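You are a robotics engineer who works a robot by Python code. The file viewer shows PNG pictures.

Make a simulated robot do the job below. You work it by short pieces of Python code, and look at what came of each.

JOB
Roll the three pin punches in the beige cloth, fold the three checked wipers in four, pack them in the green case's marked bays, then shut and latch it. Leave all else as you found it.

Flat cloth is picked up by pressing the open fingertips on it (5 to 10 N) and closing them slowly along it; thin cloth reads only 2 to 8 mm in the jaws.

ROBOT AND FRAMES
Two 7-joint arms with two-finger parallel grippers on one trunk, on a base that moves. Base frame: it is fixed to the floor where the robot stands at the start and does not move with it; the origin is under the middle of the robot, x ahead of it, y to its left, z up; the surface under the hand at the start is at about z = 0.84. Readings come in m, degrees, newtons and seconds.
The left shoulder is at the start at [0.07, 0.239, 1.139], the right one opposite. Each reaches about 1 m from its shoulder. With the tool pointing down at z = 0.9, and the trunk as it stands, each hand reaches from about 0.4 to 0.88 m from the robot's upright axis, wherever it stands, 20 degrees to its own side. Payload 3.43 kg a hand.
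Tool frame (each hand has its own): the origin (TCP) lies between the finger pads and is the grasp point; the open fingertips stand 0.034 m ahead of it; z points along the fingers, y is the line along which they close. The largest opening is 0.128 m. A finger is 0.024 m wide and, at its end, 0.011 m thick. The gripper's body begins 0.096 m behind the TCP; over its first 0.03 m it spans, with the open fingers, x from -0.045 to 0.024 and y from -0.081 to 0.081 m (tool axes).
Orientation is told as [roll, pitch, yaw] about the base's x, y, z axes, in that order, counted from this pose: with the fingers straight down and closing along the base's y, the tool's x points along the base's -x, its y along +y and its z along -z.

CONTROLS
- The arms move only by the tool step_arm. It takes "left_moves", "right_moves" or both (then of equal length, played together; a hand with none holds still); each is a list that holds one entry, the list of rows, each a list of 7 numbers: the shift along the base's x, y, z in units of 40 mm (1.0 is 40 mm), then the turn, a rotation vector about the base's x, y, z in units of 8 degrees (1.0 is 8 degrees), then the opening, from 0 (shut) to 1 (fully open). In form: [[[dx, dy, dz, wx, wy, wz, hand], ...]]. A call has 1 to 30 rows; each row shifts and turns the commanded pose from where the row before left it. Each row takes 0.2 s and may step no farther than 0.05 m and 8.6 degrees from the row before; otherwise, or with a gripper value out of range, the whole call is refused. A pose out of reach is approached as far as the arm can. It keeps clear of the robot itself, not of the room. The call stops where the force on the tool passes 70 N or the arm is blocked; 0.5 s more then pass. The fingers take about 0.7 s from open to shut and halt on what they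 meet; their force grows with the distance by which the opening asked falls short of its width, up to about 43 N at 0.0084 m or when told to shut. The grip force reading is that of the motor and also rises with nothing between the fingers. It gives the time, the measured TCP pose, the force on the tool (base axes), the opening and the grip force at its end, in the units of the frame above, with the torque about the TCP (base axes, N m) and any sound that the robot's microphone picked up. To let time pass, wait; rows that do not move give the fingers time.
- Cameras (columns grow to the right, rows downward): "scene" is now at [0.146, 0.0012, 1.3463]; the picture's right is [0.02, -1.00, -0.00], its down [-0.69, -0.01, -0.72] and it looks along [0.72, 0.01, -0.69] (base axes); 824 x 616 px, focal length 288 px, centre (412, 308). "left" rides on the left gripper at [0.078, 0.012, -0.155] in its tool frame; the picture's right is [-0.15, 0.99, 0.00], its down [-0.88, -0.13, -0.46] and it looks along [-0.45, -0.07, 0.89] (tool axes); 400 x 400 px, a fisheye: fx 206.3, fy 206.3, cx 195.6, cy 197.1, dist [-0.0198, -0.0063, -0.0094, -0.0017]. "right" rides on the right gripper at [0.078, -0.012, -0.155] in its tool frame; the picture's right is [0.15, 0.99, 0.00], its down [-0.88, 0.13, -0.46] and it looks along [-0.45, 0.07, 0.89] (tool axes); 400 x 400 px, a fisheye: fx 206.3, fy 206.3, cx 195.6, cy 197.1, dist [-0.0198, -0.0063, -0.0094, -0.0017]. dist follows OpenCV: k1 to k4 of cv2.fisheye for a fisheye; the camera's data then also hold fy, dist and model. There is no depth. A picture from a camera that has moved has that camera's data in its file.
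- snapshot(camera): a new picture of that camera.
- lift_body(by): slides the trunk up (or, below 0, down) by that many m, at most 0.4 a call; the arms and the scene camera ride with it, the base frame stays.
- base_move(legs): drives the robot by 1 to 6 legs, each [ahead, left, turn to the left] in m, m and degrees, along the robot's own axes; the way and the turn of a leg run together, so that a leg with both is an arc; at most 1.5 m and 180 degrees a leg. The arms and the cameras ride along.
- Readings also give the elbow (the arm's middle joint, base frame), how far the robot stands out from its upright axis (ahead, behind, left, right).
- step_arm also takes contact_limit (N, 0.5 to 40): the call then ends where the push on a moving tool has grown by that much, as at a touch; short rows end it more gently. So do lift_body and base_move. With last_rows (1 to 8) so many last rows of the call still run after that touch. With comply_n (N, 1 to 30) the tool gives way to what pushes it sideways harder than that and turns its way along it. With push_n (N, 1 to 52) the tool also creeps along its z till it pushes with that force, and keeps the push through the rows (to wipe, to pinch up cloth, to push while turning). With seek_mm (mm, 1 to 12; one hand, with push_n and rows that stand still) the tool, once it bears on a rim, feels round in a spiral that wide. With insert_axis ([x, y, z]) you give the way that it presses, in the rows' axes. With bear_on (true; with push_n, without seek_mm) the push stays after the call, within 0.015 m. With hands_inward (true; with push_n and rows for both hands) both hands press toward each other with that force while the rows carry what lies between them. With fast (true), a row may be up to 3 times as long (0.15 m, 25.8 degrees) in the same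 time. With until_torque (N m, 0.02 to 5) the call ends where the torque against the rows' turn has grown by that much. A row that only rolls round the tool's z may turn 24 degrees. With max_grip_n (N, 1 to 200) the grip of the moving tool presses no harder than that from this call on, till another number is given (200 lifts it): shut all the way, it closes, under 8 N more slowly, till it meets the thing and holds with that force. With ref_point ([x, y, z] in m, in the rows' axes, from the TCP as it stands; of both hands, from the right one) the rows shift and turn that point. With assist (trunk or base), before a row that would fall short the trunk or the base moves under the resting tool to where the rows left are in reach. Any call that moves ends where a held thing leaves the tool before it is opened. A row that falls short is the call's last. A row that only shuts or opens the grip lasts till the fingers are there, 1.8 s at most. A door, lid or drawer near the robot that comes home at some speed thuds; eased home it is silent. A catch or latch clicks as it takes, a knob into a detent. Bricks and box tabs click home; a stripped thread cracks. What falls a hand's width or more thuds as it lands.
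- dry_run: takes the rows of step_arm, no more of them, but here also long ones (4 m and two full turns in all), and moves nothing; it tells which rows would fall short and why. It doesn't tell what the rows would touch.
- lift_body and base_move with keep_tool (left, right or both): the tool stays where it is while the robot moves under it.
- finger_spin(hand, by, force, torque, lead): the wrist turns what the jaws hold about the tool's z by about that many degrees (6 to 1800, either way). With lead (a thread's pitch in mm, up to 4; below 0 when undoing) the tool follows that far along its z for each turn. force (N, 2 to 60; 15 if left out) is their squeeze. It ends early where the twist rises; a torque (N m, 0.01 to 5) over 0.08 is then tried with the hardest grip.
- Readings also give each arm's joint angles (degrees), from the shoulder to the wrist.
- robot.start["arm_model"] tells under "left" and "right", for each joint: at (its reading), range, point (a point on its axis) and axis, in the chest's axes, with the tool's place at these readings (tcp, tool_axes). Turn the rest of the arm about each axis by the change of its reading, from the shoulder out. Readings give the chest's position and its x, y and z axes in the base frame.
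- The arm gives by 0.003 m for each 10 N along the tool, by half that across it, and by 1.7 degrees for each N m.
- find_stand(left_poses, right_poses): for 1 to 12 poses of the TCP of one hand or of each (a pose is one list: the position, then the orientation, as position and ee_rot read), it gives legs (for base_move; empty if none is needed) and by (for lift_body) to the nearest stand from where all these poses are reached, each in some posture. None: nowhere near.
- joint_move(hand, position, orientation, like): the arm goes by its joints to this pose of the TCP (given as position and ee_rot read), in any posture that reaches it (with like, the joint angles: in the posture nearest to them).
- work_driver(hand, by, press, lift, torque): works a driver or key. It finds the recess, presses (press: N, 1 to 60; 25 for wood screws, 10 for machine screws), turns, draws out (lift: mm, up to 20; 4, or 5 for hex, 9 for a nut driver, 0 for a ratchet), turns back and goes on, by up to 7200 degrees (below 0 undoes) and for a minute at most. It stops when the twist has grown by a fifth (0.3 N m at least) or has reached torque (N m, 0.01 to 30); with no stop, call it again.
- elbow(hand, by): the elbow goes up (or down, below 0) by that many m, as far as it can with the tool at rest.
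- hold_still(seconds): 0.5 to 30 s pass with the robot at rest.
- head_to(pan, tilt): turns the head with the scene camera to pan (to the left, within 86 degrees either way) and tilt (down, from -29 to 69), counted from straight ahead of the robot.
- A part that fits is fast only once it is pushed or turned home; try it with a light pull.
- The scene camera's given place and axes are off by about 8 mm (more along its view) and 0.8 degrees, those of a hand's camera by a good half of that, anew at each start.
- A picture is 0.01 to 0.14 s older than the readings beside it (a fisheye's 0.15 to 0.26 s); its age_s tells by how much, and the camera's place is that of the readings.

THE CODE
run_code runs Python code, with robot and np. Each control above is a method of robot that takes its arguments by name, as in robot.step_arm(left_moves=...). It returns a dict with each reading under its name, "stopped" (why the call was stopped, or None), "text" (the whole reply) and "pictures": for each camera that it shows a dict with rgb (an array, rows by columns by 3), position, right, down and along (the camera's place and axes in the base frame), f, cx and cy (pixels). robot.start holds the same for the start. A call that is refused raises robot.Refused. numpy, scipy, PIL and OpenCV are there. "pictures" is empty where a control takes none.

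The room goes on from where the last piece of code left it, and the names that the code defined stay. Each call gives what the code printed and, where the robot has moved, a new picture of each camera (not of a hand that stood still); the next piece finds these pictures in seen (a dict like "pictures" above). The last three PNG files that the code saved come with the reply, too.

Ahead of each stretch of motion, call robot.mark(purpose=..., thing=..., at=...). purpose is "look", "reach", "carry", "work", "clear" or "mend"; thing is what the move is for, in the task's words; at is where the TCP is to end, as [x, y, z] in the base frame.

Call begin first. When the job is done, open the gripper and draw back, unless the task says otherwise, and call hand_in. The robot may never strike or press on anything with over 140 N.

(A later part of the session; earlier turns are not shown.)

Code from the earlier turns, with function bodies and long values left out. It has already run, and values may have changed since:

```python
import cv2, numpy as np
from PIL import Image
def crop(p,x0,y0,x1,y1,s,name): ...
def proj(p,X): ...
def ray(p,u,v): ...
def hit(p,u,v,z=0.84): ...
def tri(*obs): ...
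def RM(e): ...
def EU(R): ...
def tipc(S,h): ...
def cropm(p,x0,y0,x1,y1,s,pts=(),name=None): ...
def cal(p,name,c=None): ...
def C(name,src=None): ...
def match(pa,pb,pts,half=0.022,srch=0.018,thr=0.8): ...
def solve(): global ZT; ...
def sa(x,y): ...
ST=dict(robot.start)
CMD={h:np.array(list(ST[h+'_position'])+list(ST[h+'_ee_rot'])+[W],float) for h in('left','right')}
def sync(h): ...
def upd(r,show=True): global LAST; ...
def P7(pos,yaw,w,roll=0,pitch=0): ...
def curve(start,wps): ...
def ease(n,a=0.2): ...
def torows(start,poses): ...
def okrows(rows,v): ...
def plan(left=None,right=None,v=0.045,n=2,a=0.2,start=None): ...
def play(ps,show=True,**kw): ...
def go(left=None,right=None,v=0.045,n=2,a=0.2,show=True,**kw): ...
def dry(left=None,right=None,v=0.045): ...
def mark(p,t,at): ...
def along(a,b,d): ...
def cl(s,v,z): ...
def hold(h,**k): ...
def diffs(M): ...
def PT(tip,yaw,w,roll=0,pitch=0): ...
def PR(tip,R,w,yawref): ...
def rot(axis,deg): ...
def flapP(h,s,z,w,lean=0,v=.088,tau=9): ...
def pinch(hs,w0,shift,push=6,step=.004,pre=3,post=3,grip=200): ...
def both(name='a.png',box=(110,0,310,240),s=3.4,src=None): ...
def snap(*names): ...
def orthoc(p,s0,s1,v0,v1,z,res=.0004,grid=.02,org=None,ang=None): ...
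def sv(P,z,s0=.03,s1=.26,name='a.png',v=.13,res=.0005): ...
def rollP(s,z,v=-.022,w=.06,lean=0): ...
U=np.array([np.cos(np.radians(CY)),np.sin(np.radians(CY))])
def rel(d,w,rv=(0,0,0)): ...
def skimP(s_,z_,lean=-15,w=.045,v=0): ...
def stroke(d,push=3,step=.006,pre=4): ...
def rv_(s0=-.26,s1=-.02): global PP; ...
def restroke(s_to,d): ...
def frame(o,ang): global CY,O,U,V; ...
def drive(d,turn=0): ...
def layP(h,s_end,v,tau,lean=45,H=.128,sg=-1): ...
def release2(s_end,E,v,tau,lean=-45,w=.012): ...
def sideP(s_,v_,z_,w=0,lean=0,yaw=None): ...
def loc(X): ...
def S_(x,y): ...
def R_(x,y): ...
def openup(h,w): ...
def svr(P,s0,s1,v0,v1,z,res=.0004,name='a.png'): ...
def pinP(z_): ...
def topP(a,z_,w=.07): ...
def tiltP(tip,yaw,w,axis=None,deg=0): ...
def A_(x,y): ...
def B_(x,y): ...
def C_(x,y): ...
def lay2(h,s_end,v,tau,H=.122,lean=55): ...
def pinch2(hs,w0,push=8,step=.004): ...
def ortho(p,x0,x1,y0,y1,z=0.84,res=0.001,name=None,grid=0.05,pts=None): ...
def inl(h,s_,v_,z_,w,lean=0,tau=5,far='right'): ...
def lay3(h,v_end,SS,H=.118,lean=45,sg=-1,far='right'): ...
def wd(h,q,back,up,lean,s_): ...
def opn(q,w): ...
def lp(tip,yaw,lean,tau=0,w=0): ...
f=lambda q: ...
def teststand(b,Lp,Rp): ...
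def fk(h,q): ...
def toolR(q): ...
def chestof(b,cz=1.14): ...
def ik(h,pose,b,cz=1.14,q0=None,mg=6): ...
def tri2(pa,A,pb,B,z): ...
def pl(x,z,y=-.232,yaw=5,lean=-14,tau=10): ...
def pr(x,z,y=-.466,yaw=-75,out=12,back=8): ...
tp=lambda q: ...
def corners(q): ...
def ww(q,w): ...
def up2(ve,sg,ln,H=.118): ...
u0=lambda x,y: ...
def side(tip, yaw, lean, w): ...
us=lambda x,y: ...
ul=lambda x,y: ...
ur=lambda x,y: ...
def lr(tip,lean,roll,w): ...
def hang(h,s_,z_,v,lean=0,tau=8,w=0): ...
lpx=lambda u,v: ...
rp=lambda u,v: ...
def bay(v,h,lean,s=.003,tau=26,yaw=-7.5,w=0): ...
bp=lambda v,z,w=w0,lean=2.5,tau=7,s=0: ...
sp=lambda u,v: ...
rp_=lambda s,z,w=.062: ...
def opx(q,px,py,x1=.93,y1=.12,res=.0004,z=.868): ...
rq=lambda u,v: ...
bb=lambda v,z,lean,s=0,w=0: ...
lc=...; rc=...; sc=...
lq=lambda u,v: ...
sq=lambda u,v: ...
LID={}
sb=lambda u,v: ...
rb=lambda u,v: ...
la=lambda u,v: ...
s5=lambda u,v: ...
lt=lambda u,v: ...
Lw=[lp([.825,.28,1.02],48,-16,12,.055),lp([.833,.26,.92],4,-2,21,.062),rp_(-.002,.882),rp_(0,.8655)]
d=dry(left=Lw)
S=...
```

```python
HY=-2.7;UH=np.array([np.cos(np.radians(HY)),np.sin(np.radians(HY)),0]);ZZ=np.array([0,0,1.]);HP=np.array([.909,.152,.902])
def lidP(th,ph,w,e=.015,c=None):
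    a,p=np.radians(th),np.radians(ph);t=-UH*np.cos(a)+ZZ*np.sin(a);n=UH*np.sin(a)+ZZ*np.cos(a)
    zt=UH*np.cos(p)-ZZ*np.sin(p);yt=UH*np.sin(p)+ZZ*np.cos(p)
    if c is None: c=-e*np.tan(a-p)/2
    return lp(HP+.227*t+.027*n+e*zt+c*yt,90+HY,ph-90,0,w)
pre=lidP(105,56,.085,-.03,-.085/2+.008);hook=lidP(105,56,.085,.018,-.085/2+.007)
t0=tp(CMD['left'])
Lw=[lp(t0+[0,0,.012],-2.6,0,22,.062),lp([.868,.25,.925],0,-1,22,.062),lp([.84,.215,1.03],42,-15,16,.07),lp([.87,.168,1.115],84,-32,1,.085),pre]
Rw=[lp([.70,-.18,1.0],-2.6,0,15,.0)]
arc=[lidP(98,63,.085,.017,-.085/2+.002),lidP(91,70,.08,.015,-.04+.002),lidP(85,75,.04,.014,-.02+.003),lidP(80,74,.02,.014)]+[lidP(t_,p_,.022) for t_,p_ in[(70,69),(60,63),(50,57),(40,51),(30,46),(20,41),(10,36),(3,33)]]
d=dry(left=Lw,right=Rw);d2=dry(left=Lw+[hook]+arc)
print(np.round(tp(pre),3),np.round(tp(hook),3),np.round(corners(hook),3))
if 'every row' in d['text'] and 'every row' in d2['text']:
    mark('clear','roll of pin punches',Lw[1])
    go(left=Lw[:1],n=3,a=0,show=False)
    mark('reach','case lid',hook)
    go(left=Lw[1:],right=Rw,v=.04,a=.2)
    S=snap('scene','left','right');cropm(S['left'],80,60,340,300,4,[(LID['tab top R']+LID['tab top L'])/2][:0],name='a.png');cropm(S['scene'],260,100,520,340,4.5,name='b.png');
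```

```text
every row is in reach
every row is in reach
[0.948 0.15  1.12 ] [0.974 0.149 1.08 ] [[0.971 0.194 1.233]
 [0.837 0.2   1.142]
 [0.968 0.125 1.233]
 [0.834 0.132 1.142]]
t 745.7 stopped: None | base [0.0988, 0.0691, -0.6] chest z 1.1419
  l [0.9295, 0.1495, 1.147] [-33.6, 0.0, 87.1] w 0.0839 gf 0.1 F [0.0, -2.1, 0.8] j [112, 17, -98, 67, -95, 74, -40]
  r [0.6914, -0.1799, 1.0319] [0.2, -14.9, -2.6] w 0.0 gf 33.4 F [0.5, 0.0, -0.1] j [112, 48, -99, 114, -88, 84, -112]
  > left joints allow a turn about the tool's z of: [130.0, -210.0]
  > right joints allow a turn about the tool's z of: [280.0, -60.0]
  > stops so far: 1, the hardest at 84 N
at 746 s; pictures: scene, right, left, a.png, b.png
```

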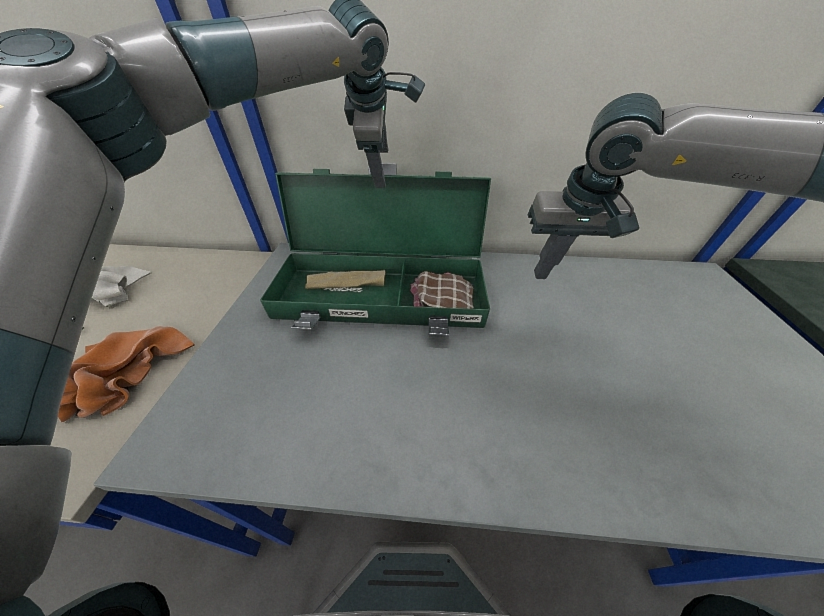

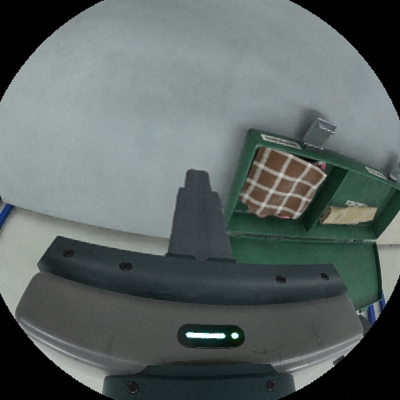

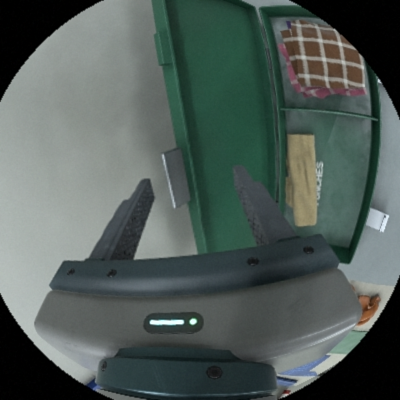

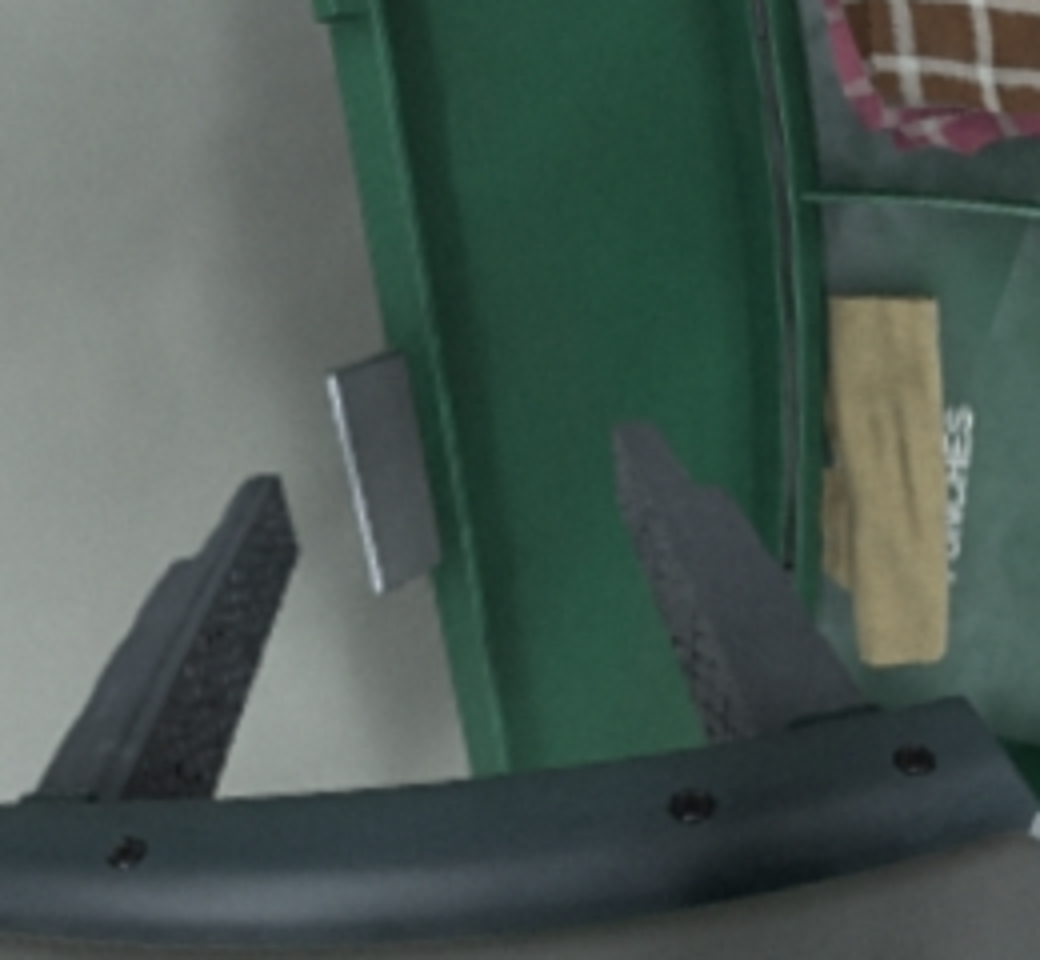

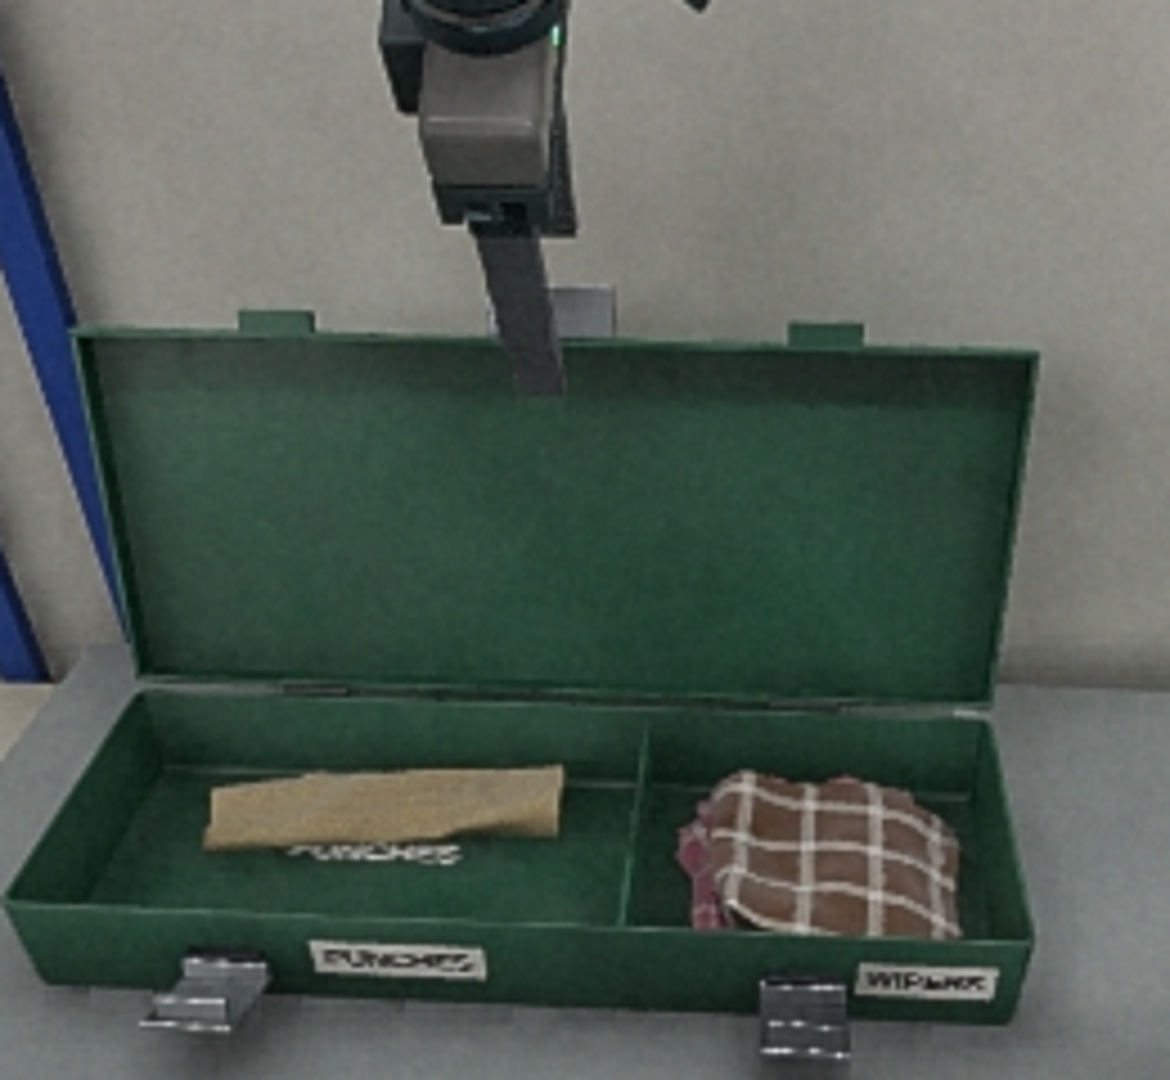

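```python
l_old=lc;sc,lc,rc=[C(n,S) for n in('scene','left','right')]
lo=lambda u,v:(l_old,70+u/4.5-.5,v/4.5-.5);ln=lambda u,v:(lc,80+u/4-.5,60+v/4-.5);sq=lambda u,v:(sc,270+u/8-.5,150+v/8-.5)
for a,b,c in[((89,286),(331,375),(1018,103)),((119,472),(378,595),(793,103)),((160,272),(403,352),(1021,199)),((189,458),(440,566),(797,195))]:
    X,e=tri(lo(*a),ln(*b),sq(*c));print(np.round(X,4),np.round(e,4))
Image.fromarray(np.hstack([ortho(q,.69,.93,-.12,.12,z=.875,res=.0003,grid=.02) for q in(lc,rc)])).save('a.png')
ortho(lc,.76,.94,.08,.44,z=.855,res=.0003,grid=.02,name='b.png');
```

```text
[0.984  0.1172 1.1179] [0.0017 0.002  0.0028]
[0.9866 0.1855 1.1182] [0.0016 0.0014 0.0025]
[0.978  0.1173 1.0927] [0.0013 0.0025 0.0033]
[0.981  0.187  1.0935] [0.0017 0.0021 0.0034]
at 746 s; pictures: a.png, b.png
```

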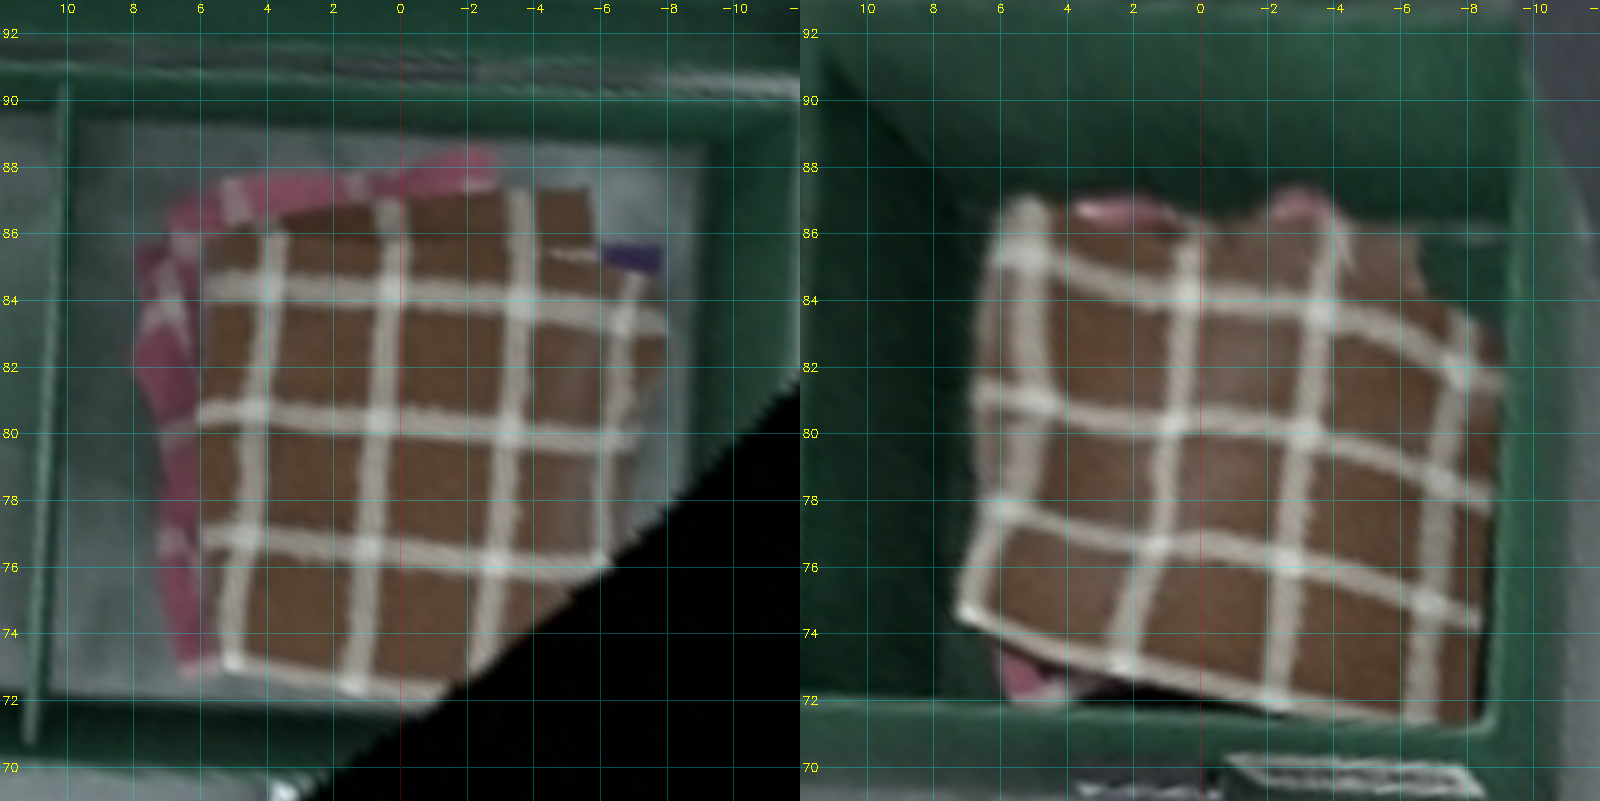

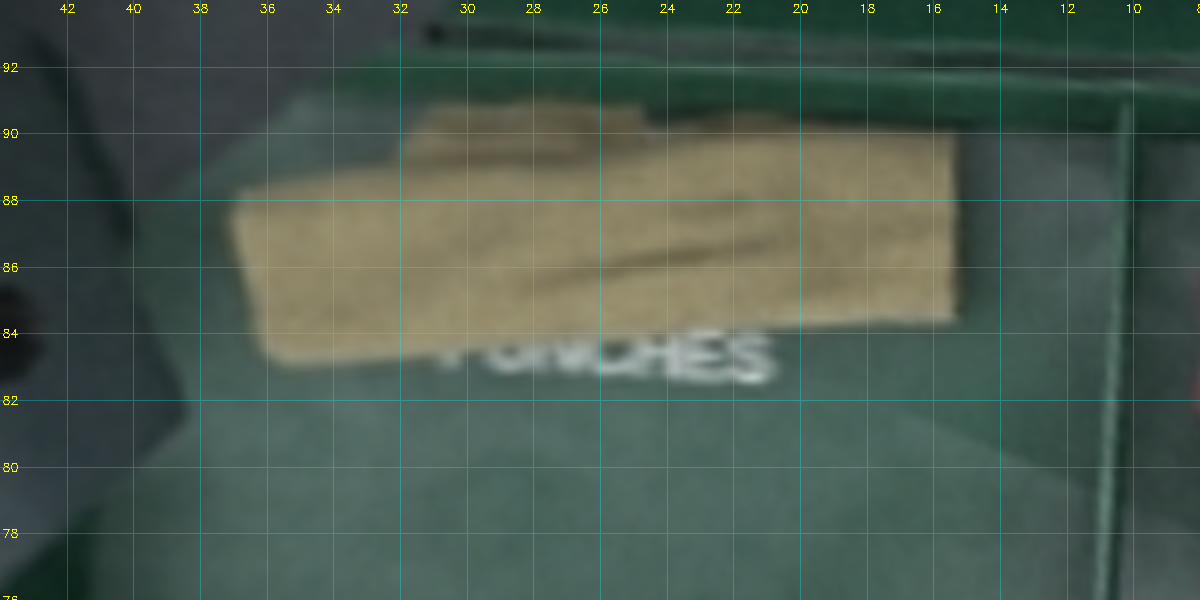

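```python
def lidP(th,ph,w,e=.014,c=None):
    a,p=np.radians(th),np.radians(ph);t=-UH*np.cos(a)+ZZ*np.sin(a);n=UH*np.sin(a)+ZZ*np.cos(a)
    zt=UH*np.cos(p)-ZZ*np.sin(p);yt=UH*np.sin(p)+ZZ*np.cos(p)
    if c is None: c=-e*np.tan(a-p)/2
    return lp(HP+.228*t+.022*n+e*zt+c*yt,90+HY,ph-90,0,w)
hook=lidP(105,56,.085,.018,-.085/2+.009)
arc=[lidP(98,63,.085,.017,-.085/2+.002),lidP(91,70,.08,.015,-.04+.002),lidP(85,75,.04,.014,-.02+.003),lidP(79,74,.02),lidP(70,69,.02)]
mark('work','case lid',arc[-1])
go(left=[hook]+arc,v=.016,a=.2)
S=snap('scene','left');cropm(S['left'],80,60,340,300,4,name='a.png');cropm(S['scene'],260,100,520,340,4.5,name='b.png');
```

```text
t 750.7 stopped: None | base [0.0988, 0.0691, -0.6] chest z 1.1427
  l [0.8439, 0.1536, 1.1416] [-20.7, 0.1, 87.1] w 0.0202 gf 0.3 F [-0.5, -2.2, -0.4] j [115, 20, -97, 76, -85, 84, -36]
  r [0.6914, -0.18, 1.032] [0.3, -14.9, -2.6] w 0.0 gf 33.0 F [0.7, 0.2, -0.3] j [111, 48, -99, 114, -88, 84, -112]
  > left joints allow a turn about the tool's z of: [130.0, -210.0]
  > stops so far: 1, the hardest at 84 N
at 751 s; pictures: scene, left, a.png, b.png
```

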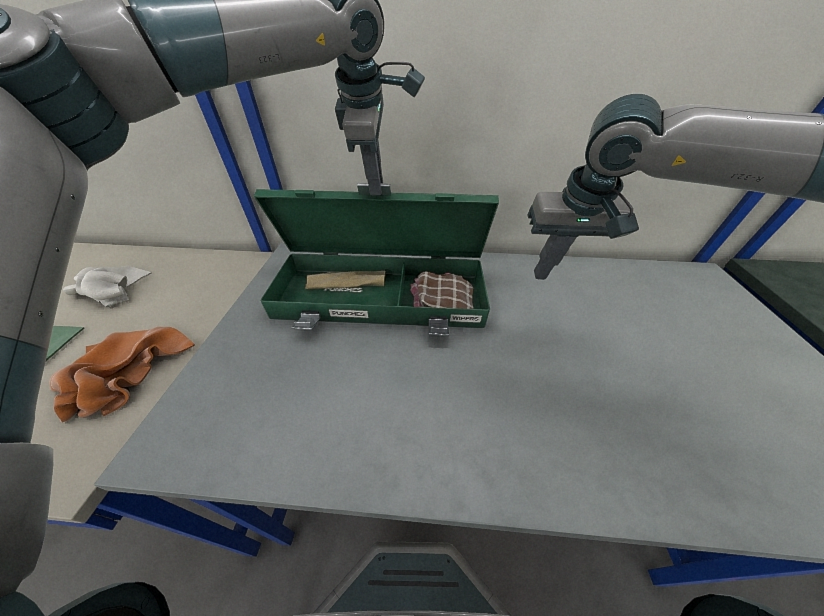

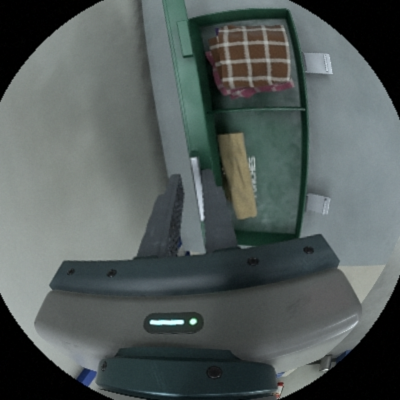

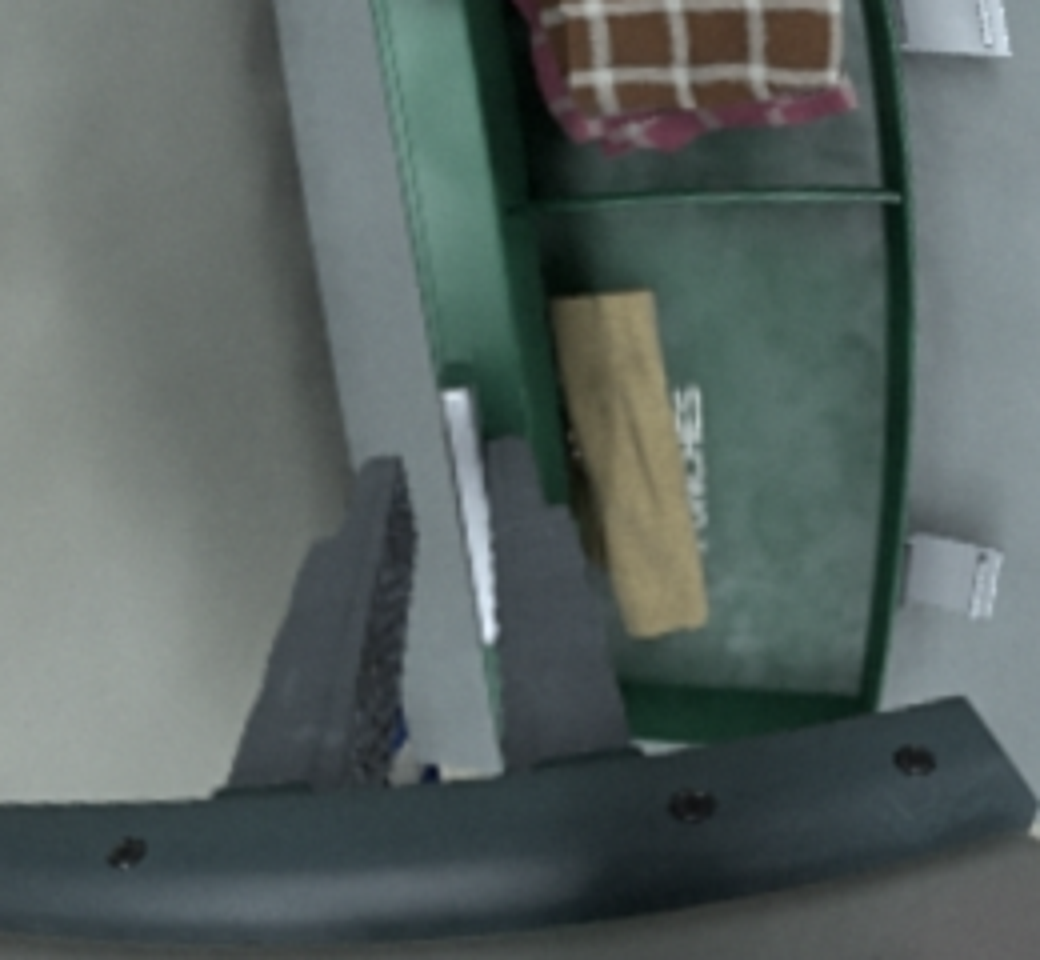

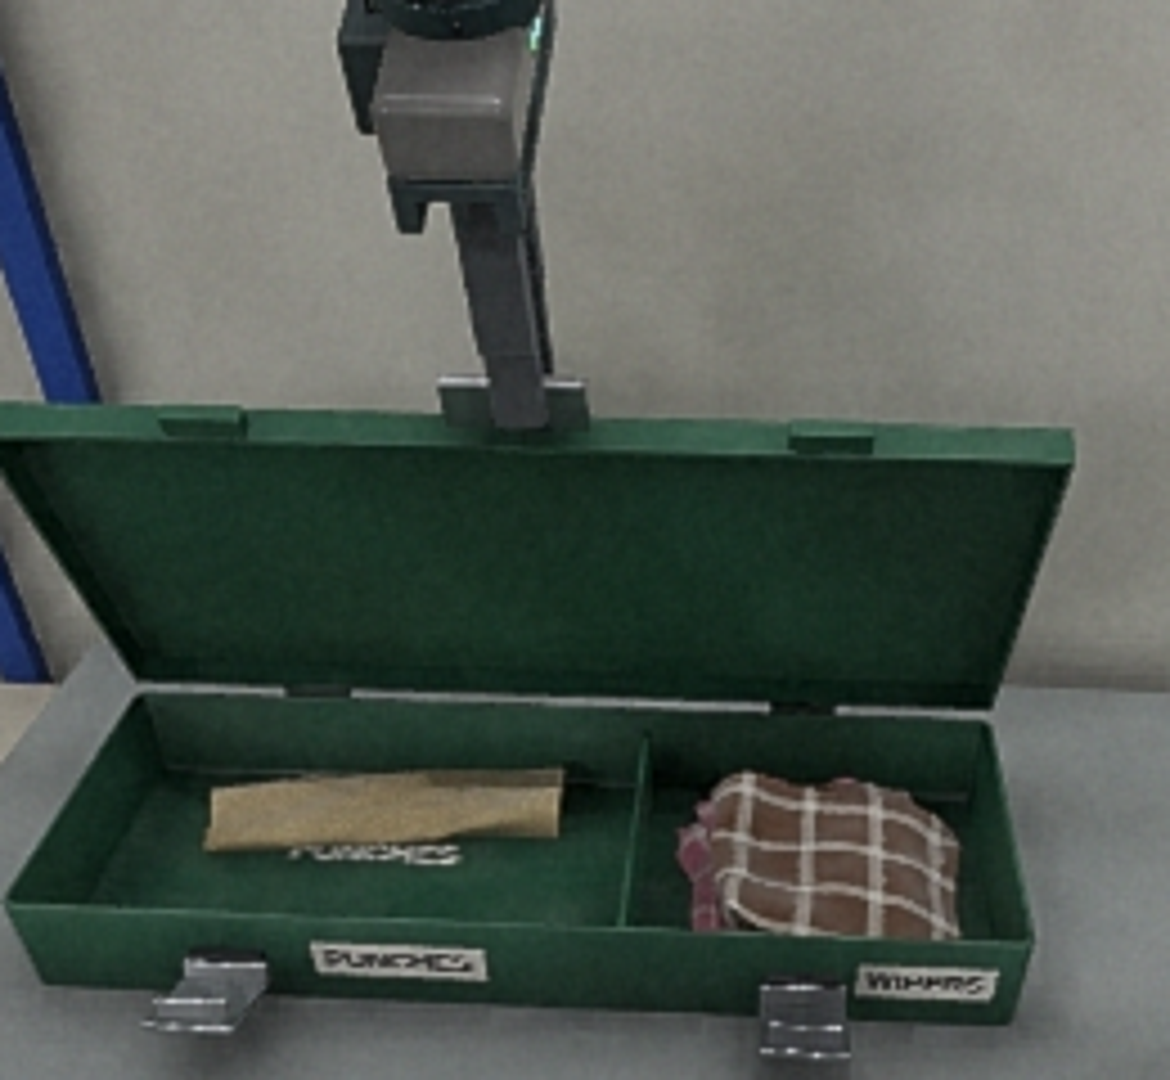

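```python
arc=[lidP(t_,p_,.02) for t_,p_ in[(60,63.5),(50,58),(40,53),(30,48),(20,43),(10,38),(5,36)]]
end=lidP(-.3,35,.024)
mark('work','case lid',end)
go(left=arc,v=.026,a=.25,show=False)
go(left=[end],n=5,a=0)
S=snap('scene','left','right');both('a.png',(60,60,380,300),3,S);cropm(S['scene'],240,200,520,350,5.5,name='b.png');
```

```text
t 755.1 stopped: None | base [0.0988, 0.0691, -0.6] chest z 1.1411
  l [0.6674, 0.1622, 0.9383] [-54.7, -0.1, 87.2] w 0.023 gf 0.1 F [0.1, -3.3, 0.9] j [100, 27, -115, 139, -150, 94, 27]
  r [0.6914, -0.1798, 1.032] [0.2, -14.9, -2.6] w 0.0 gf 33.3 F [1.1, -0.1, -0.2] j [112, 48, -99, 114, -88, 84, -112]
  > left joints allow a turn about the tool's z of: [230.0, -180.0]
  > stops so far: 1, the hardest at 84 N
at 755 s; pictures: scene, left, a.png, b.png
```

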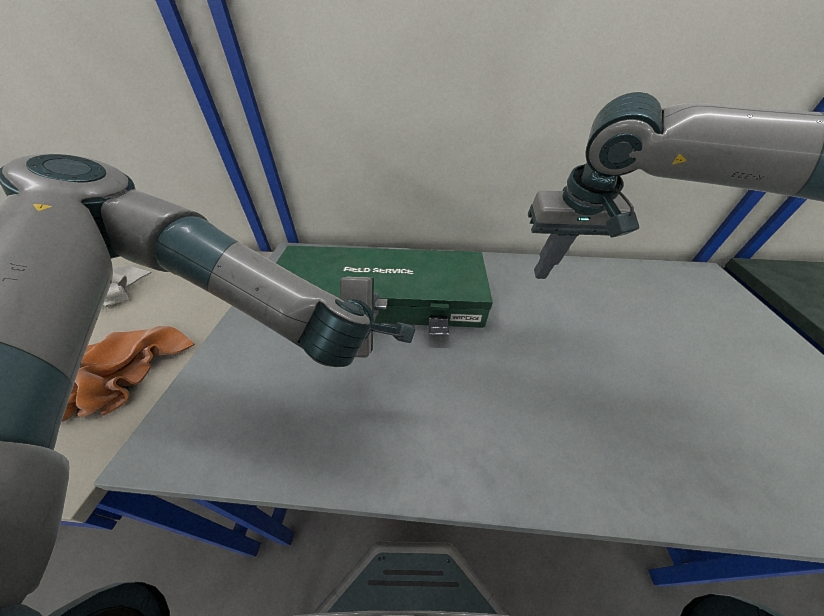

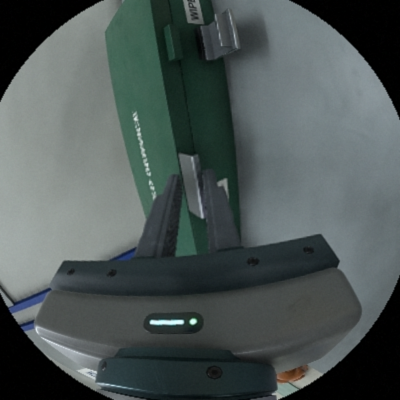

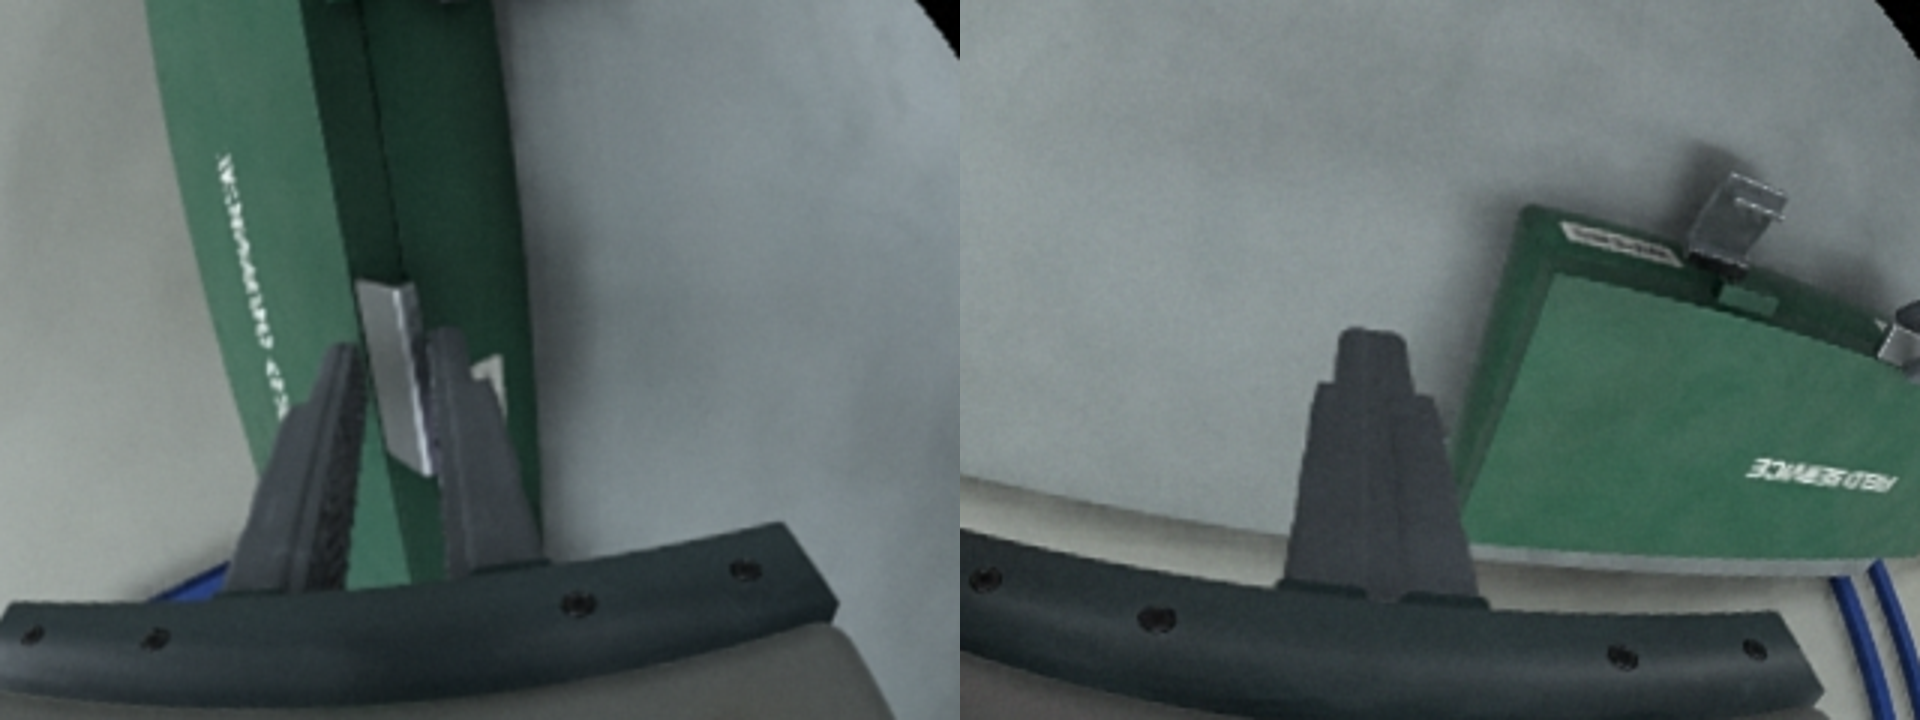

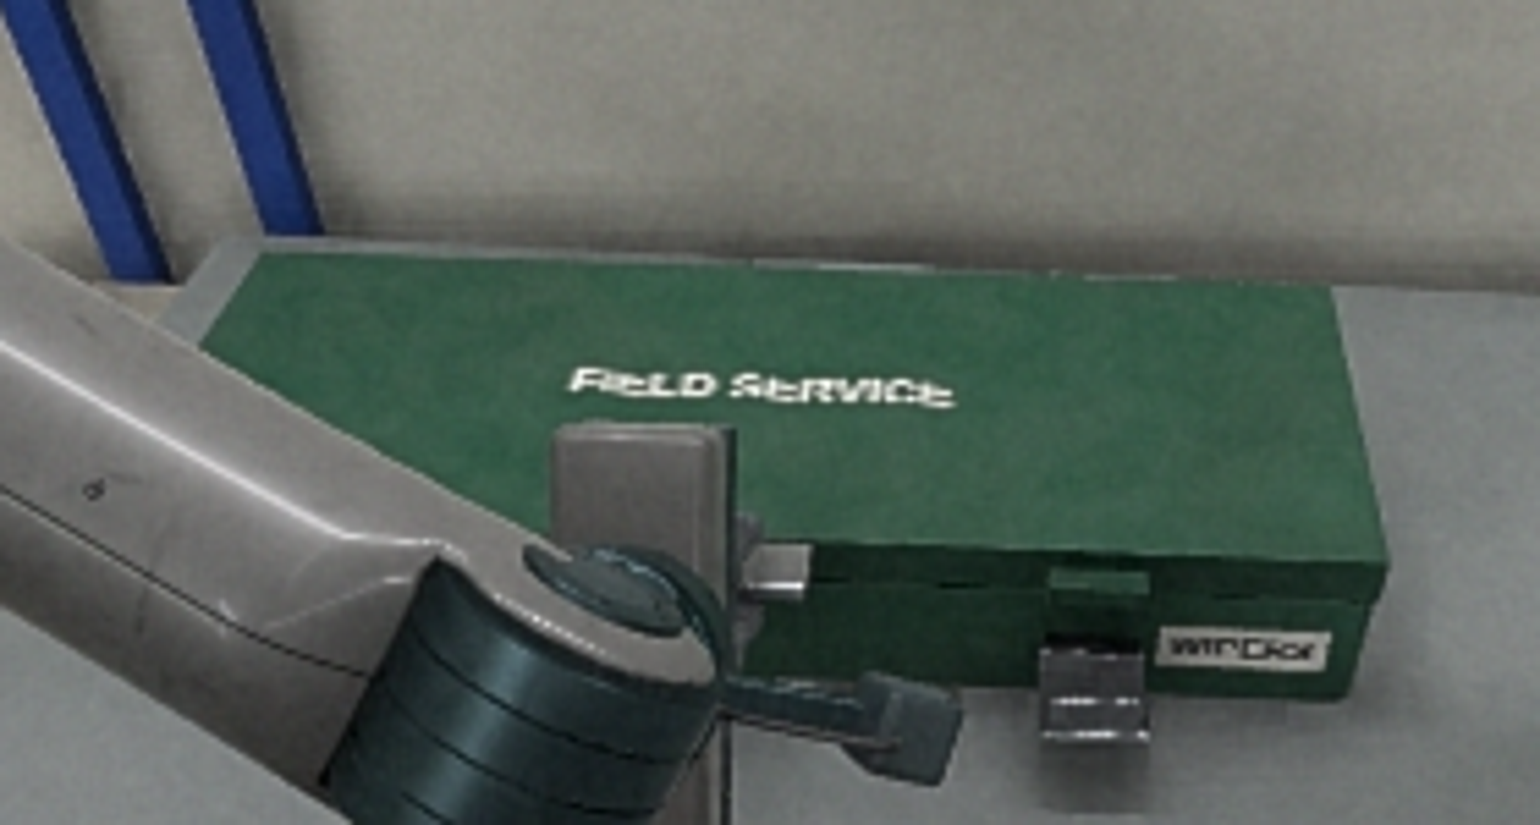

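```python
sc,lc,rc=[C(n,S) for n in('scene','left','right')]
cropm(S['left'],150,0,270,80,14,name='a.png')
Image.fromarray(np.hstack([cropm(S['right'],290,105,350,175,13),cropm(S['scene'],418,295,463,343,910/48)])).save('b.png')
b=ST['robot x, y, heading']
for bx in(0.099,0.03,-0.02):
  for cz in (1.14,1.26):
    out=[]
    for h,y,yaw in(('left',.317,87.3),('left',.017,87.3),('right',.017,-92.7)):
        x=.64 if y<.1 else .655
        q=lp([x,y,.862],yaw,-50 if h=='left' else 50)
        e,j=ik(h,q,[bx,b[1],b[2]],cz,q0=ST[h+'_joint angles'],mg=3);out.append((h,y,round(e,1),np.round(j).astype(int).tolist()))
    print(bx,cz,out)
```

```text
0.099 1.14 [('left', 0.317, np.float64(28.2), [114, 48, -144, 141, -160, 64, 25]), ('left', 0.017, np.float64(0.0), [91, 4, -110, 129, -143, 104, 35]), ('right', 0.017, np.float64(0.0), [81, 17, -103, 137, -151, 112, 26])]
0.099 1.26 [('left', 0.317, np.float64(23.0), [-4, 15, 1, 135, -161, 80, -83]), ('left', 0.017, np.float64(0.0), [79, 4, -120, 121, -158, 100, 36]), ('right', 0.017, np.float64(0.0), [79, 13, -123, 128, -161, 102, 39])]
0.03 1.14 [('left', 0.317, np.float64(0.0), [101, 53, -125, 135, -159, 69, 13]), ('left', 0.017, np.float64(0.0), [93, 8, -111, 120, -144, 93, 28]), ('right', 0.017, np.float64(0.0), [65, 21, -82, 128, -161, 109, 0])]
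0.03 1.26 [('left', 0.317, np.float64(18.0), [24, 47, -42, 125, -161, 73, -38]), ('left', 0.017, np.float64(0.0), [81, 6, -119, 112, -157, 89, 31]), ('right', 0.017, np.float64(0.0), [79, 17, -118, 119, -161, 92, 29])]
-0.02 1.14 [('left', 0.317, np.float64(0.0), [101, 51, -124, 127, -156, 63, 10]), ('left', 0.017, np.float64(0.0), [93, 9, -111, 113, -144, 86, 23]), ('right', 0.017, np.float64(0.0), [67, 22, -82, 120, -159, 102, -3])]
-0.02 1.26 [('left', 0.317, np.float64(12.1), [41, 50, -62, 117, -161, 67, -27]), ('left', 0.017, np.float64(0.0), [82, 7, -118, 105, -155, 82, 27]), ('right', 0.017, np.float64(0.0), [77, 19, -112, 112, -161, 86, 22])]
at 755 s; pictures: a.png, b.png
```

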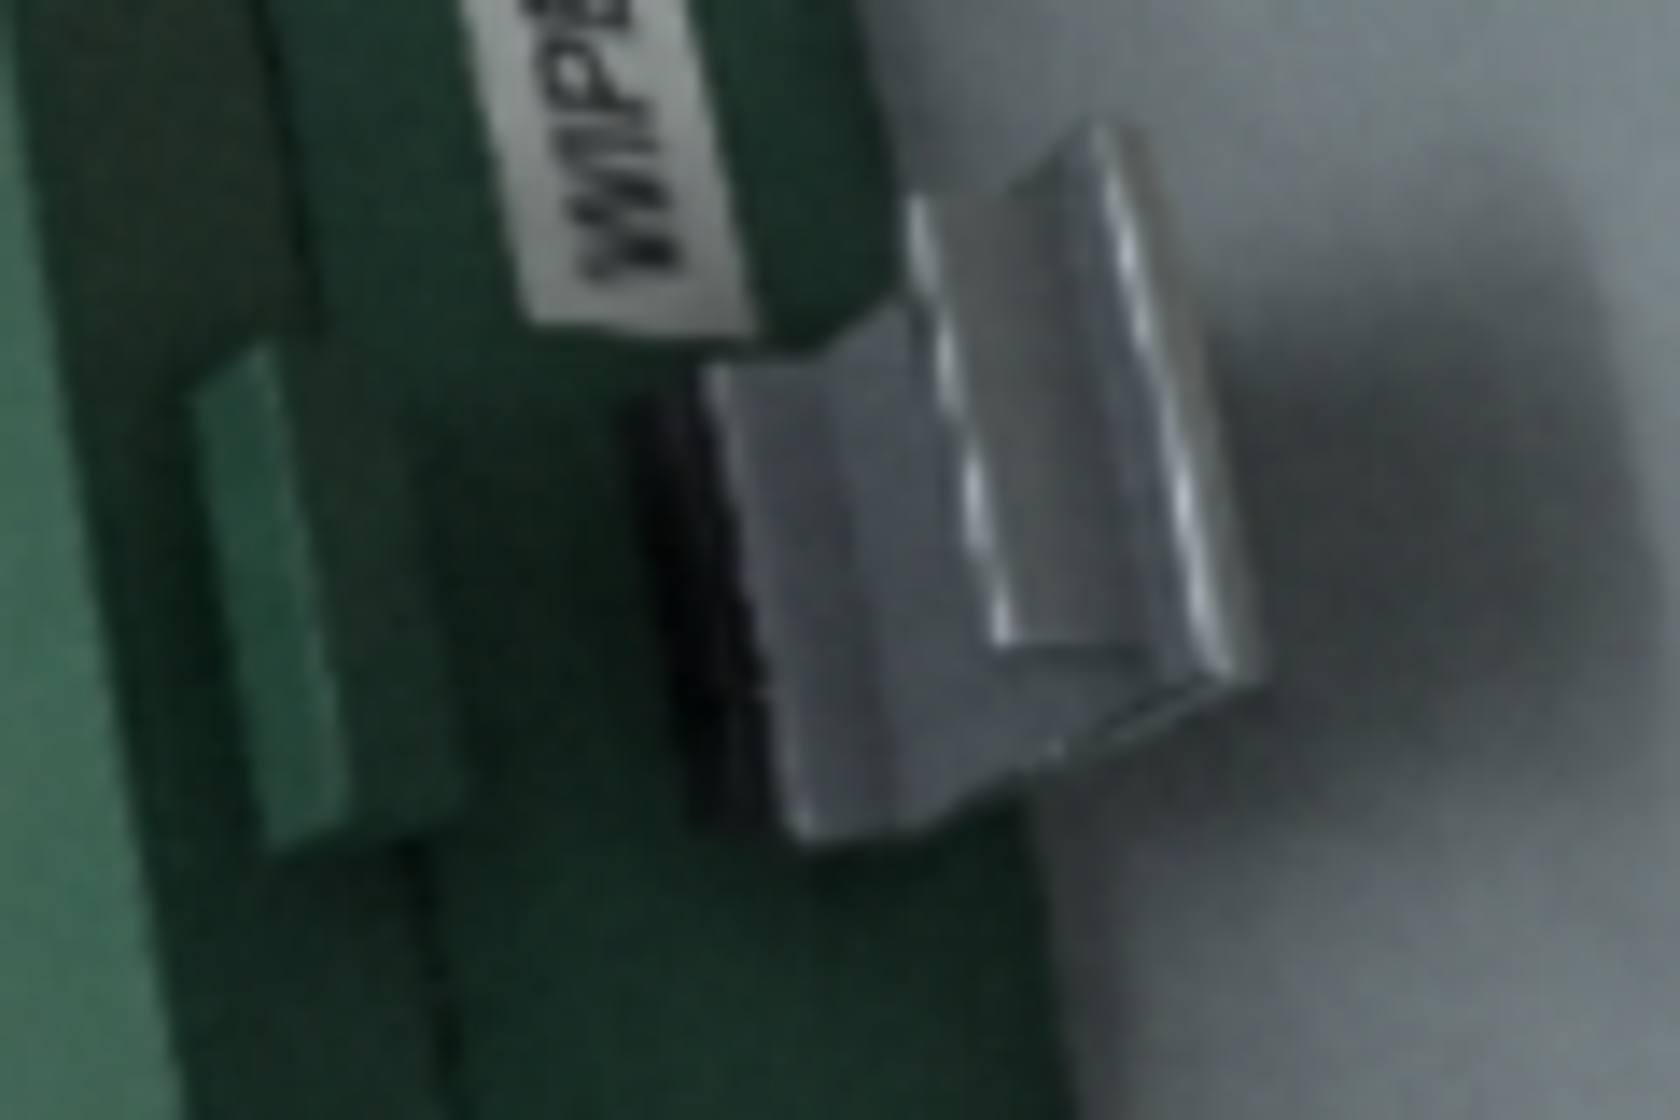

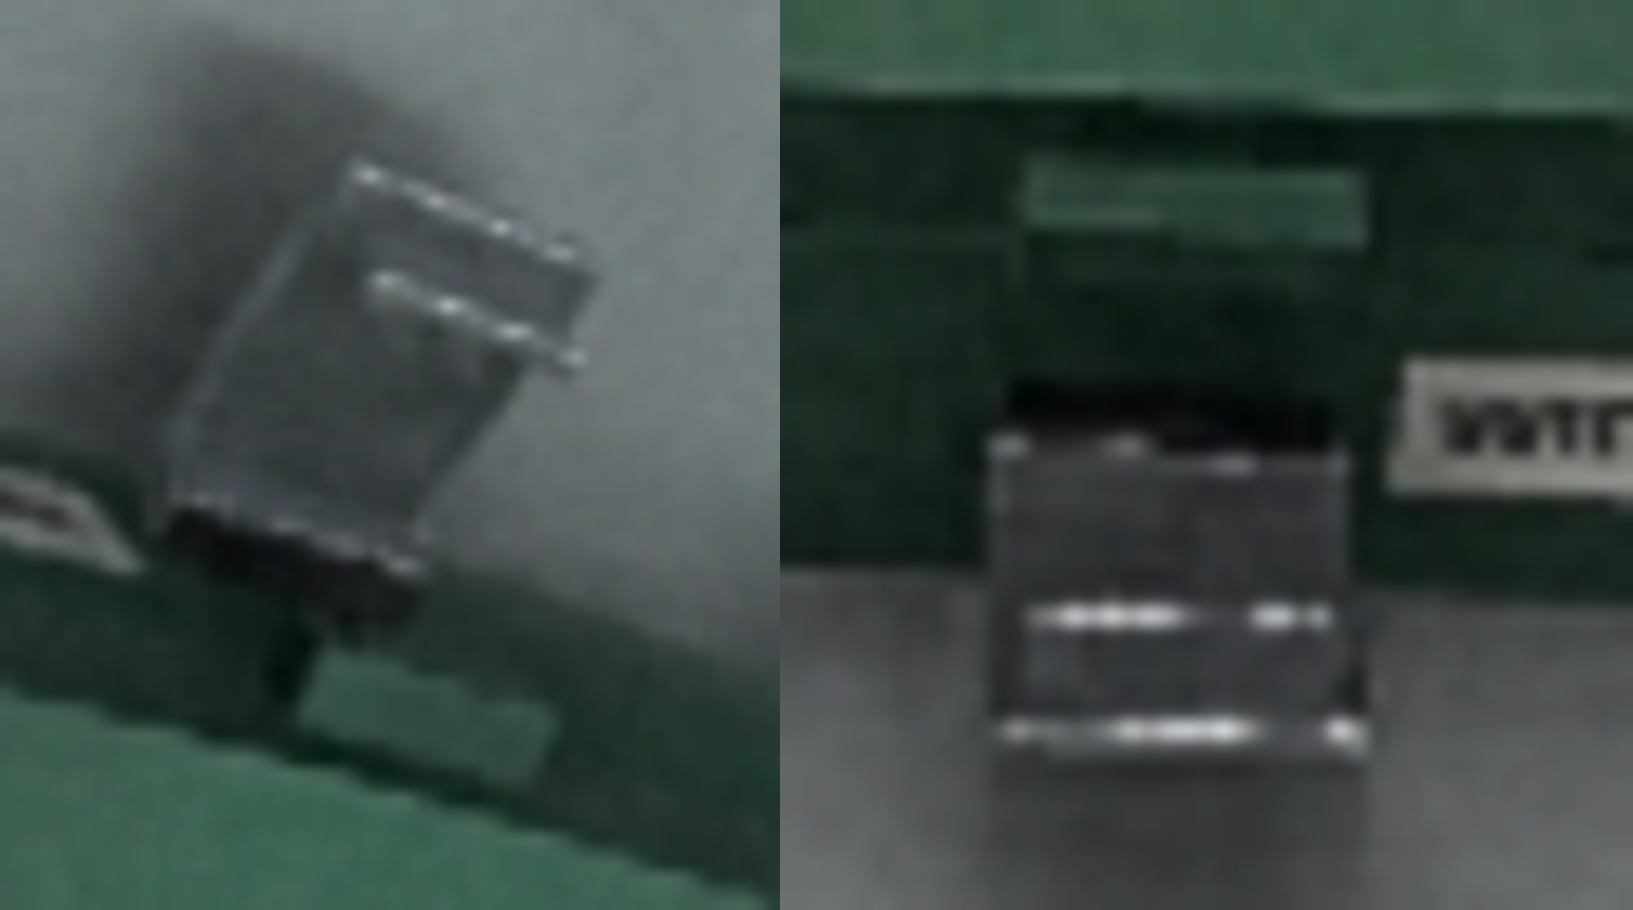

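```python
L_=lambda u,v:(lc,150+u/14-.5,v/14-.5);R_=lambda u,v:(rc,290+u/13-.5,105+v/13-.5);S_=lambda u,v:(sc,418+(u-780)/18.96-.5,295+v/18.96-.5)
F={}
for n,o in [('tip R',[L_(1100,122),R_(355,165),S_(1368,735)]),('tip L',[L_(1220,678),R_(598,272),S_(995,730)]),('hook R',[L_(915,198),R_(372,280),S_(1335,618)]),('hook L',[L_(1000,642),R_(580,360),S_(1028,615)]),('root R',[L_(712,370),R_(172,498),S_(1348,462)]),('root L',[L_(800,838),R_(425,572),S_(988,443)]),('catch R',[L_(266,345),R_(322,648),S_(1366,245)]),('catch L',[L_(350,812),R_(555,708),S_(1022,225)])]:
    X,e=tri(*o);F[n]=X;print(n,np.round(X,4),np.round(e,4))
def onY(o,y):
    d=ray(*o);return o[0]['position']+d*(y-o[0]['position'][1])/d[1]
yl=F['root L'][1];yr=F['root R'][1]
print('corner',onY(L_(812,360),yr),'root',onY(L_(712,370),yr),'tip top',onY(L_(1100,122),F['tip R'][1]),'tip bot',onY(L_(1140,128),F['tip R'][1]))
print('lid top',tri(R_(0,693),S_(1633,112))[0], hit(rc,290,158.3,.926))
```

```text
tip R [ 0.641  -0.0031  0.882 ] [0.0011 0.0008 0.001 ]
tip L [0.6438 0.0395 0.8808] [0.0019 0.0005 0.0018]
hook R [6.526e-01 2.000e-04 8.888e-01] [0.0009 0.0006 0.0009]
hook L [0.6537 0.0353 0.8892] [0.0014 0.0004 0.0012]
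root R [ 0.6939 -0.006   0.8724] [0.0014 0.0007 0.001 ]
root L [0.695  0.0374 0.8735] [0.0012 0.0009 0.0007]
catch R [ 0.691  -0.004   0.9127] [0.0016 0.0002 0.0016]
catch L [0.692  0.0353 0.9131] [0.0016 0.0011 0.0008]
corner [ 0.69234259 -0.00597803  0.86464532] root [ 0.69653935 -0.00597803  0.87128868] tip top [ 0.64287181 -0.00313493  0.8805453 ] tip bot [ 0.64226413 -0.00313493  0.87757912]
lid top [ 0.70935092 -0.04003677  0.91133311] [ 0.69879468 -0.05035898  0.926     ]
at 755 s; pictures: none, as the robot has not moved
```

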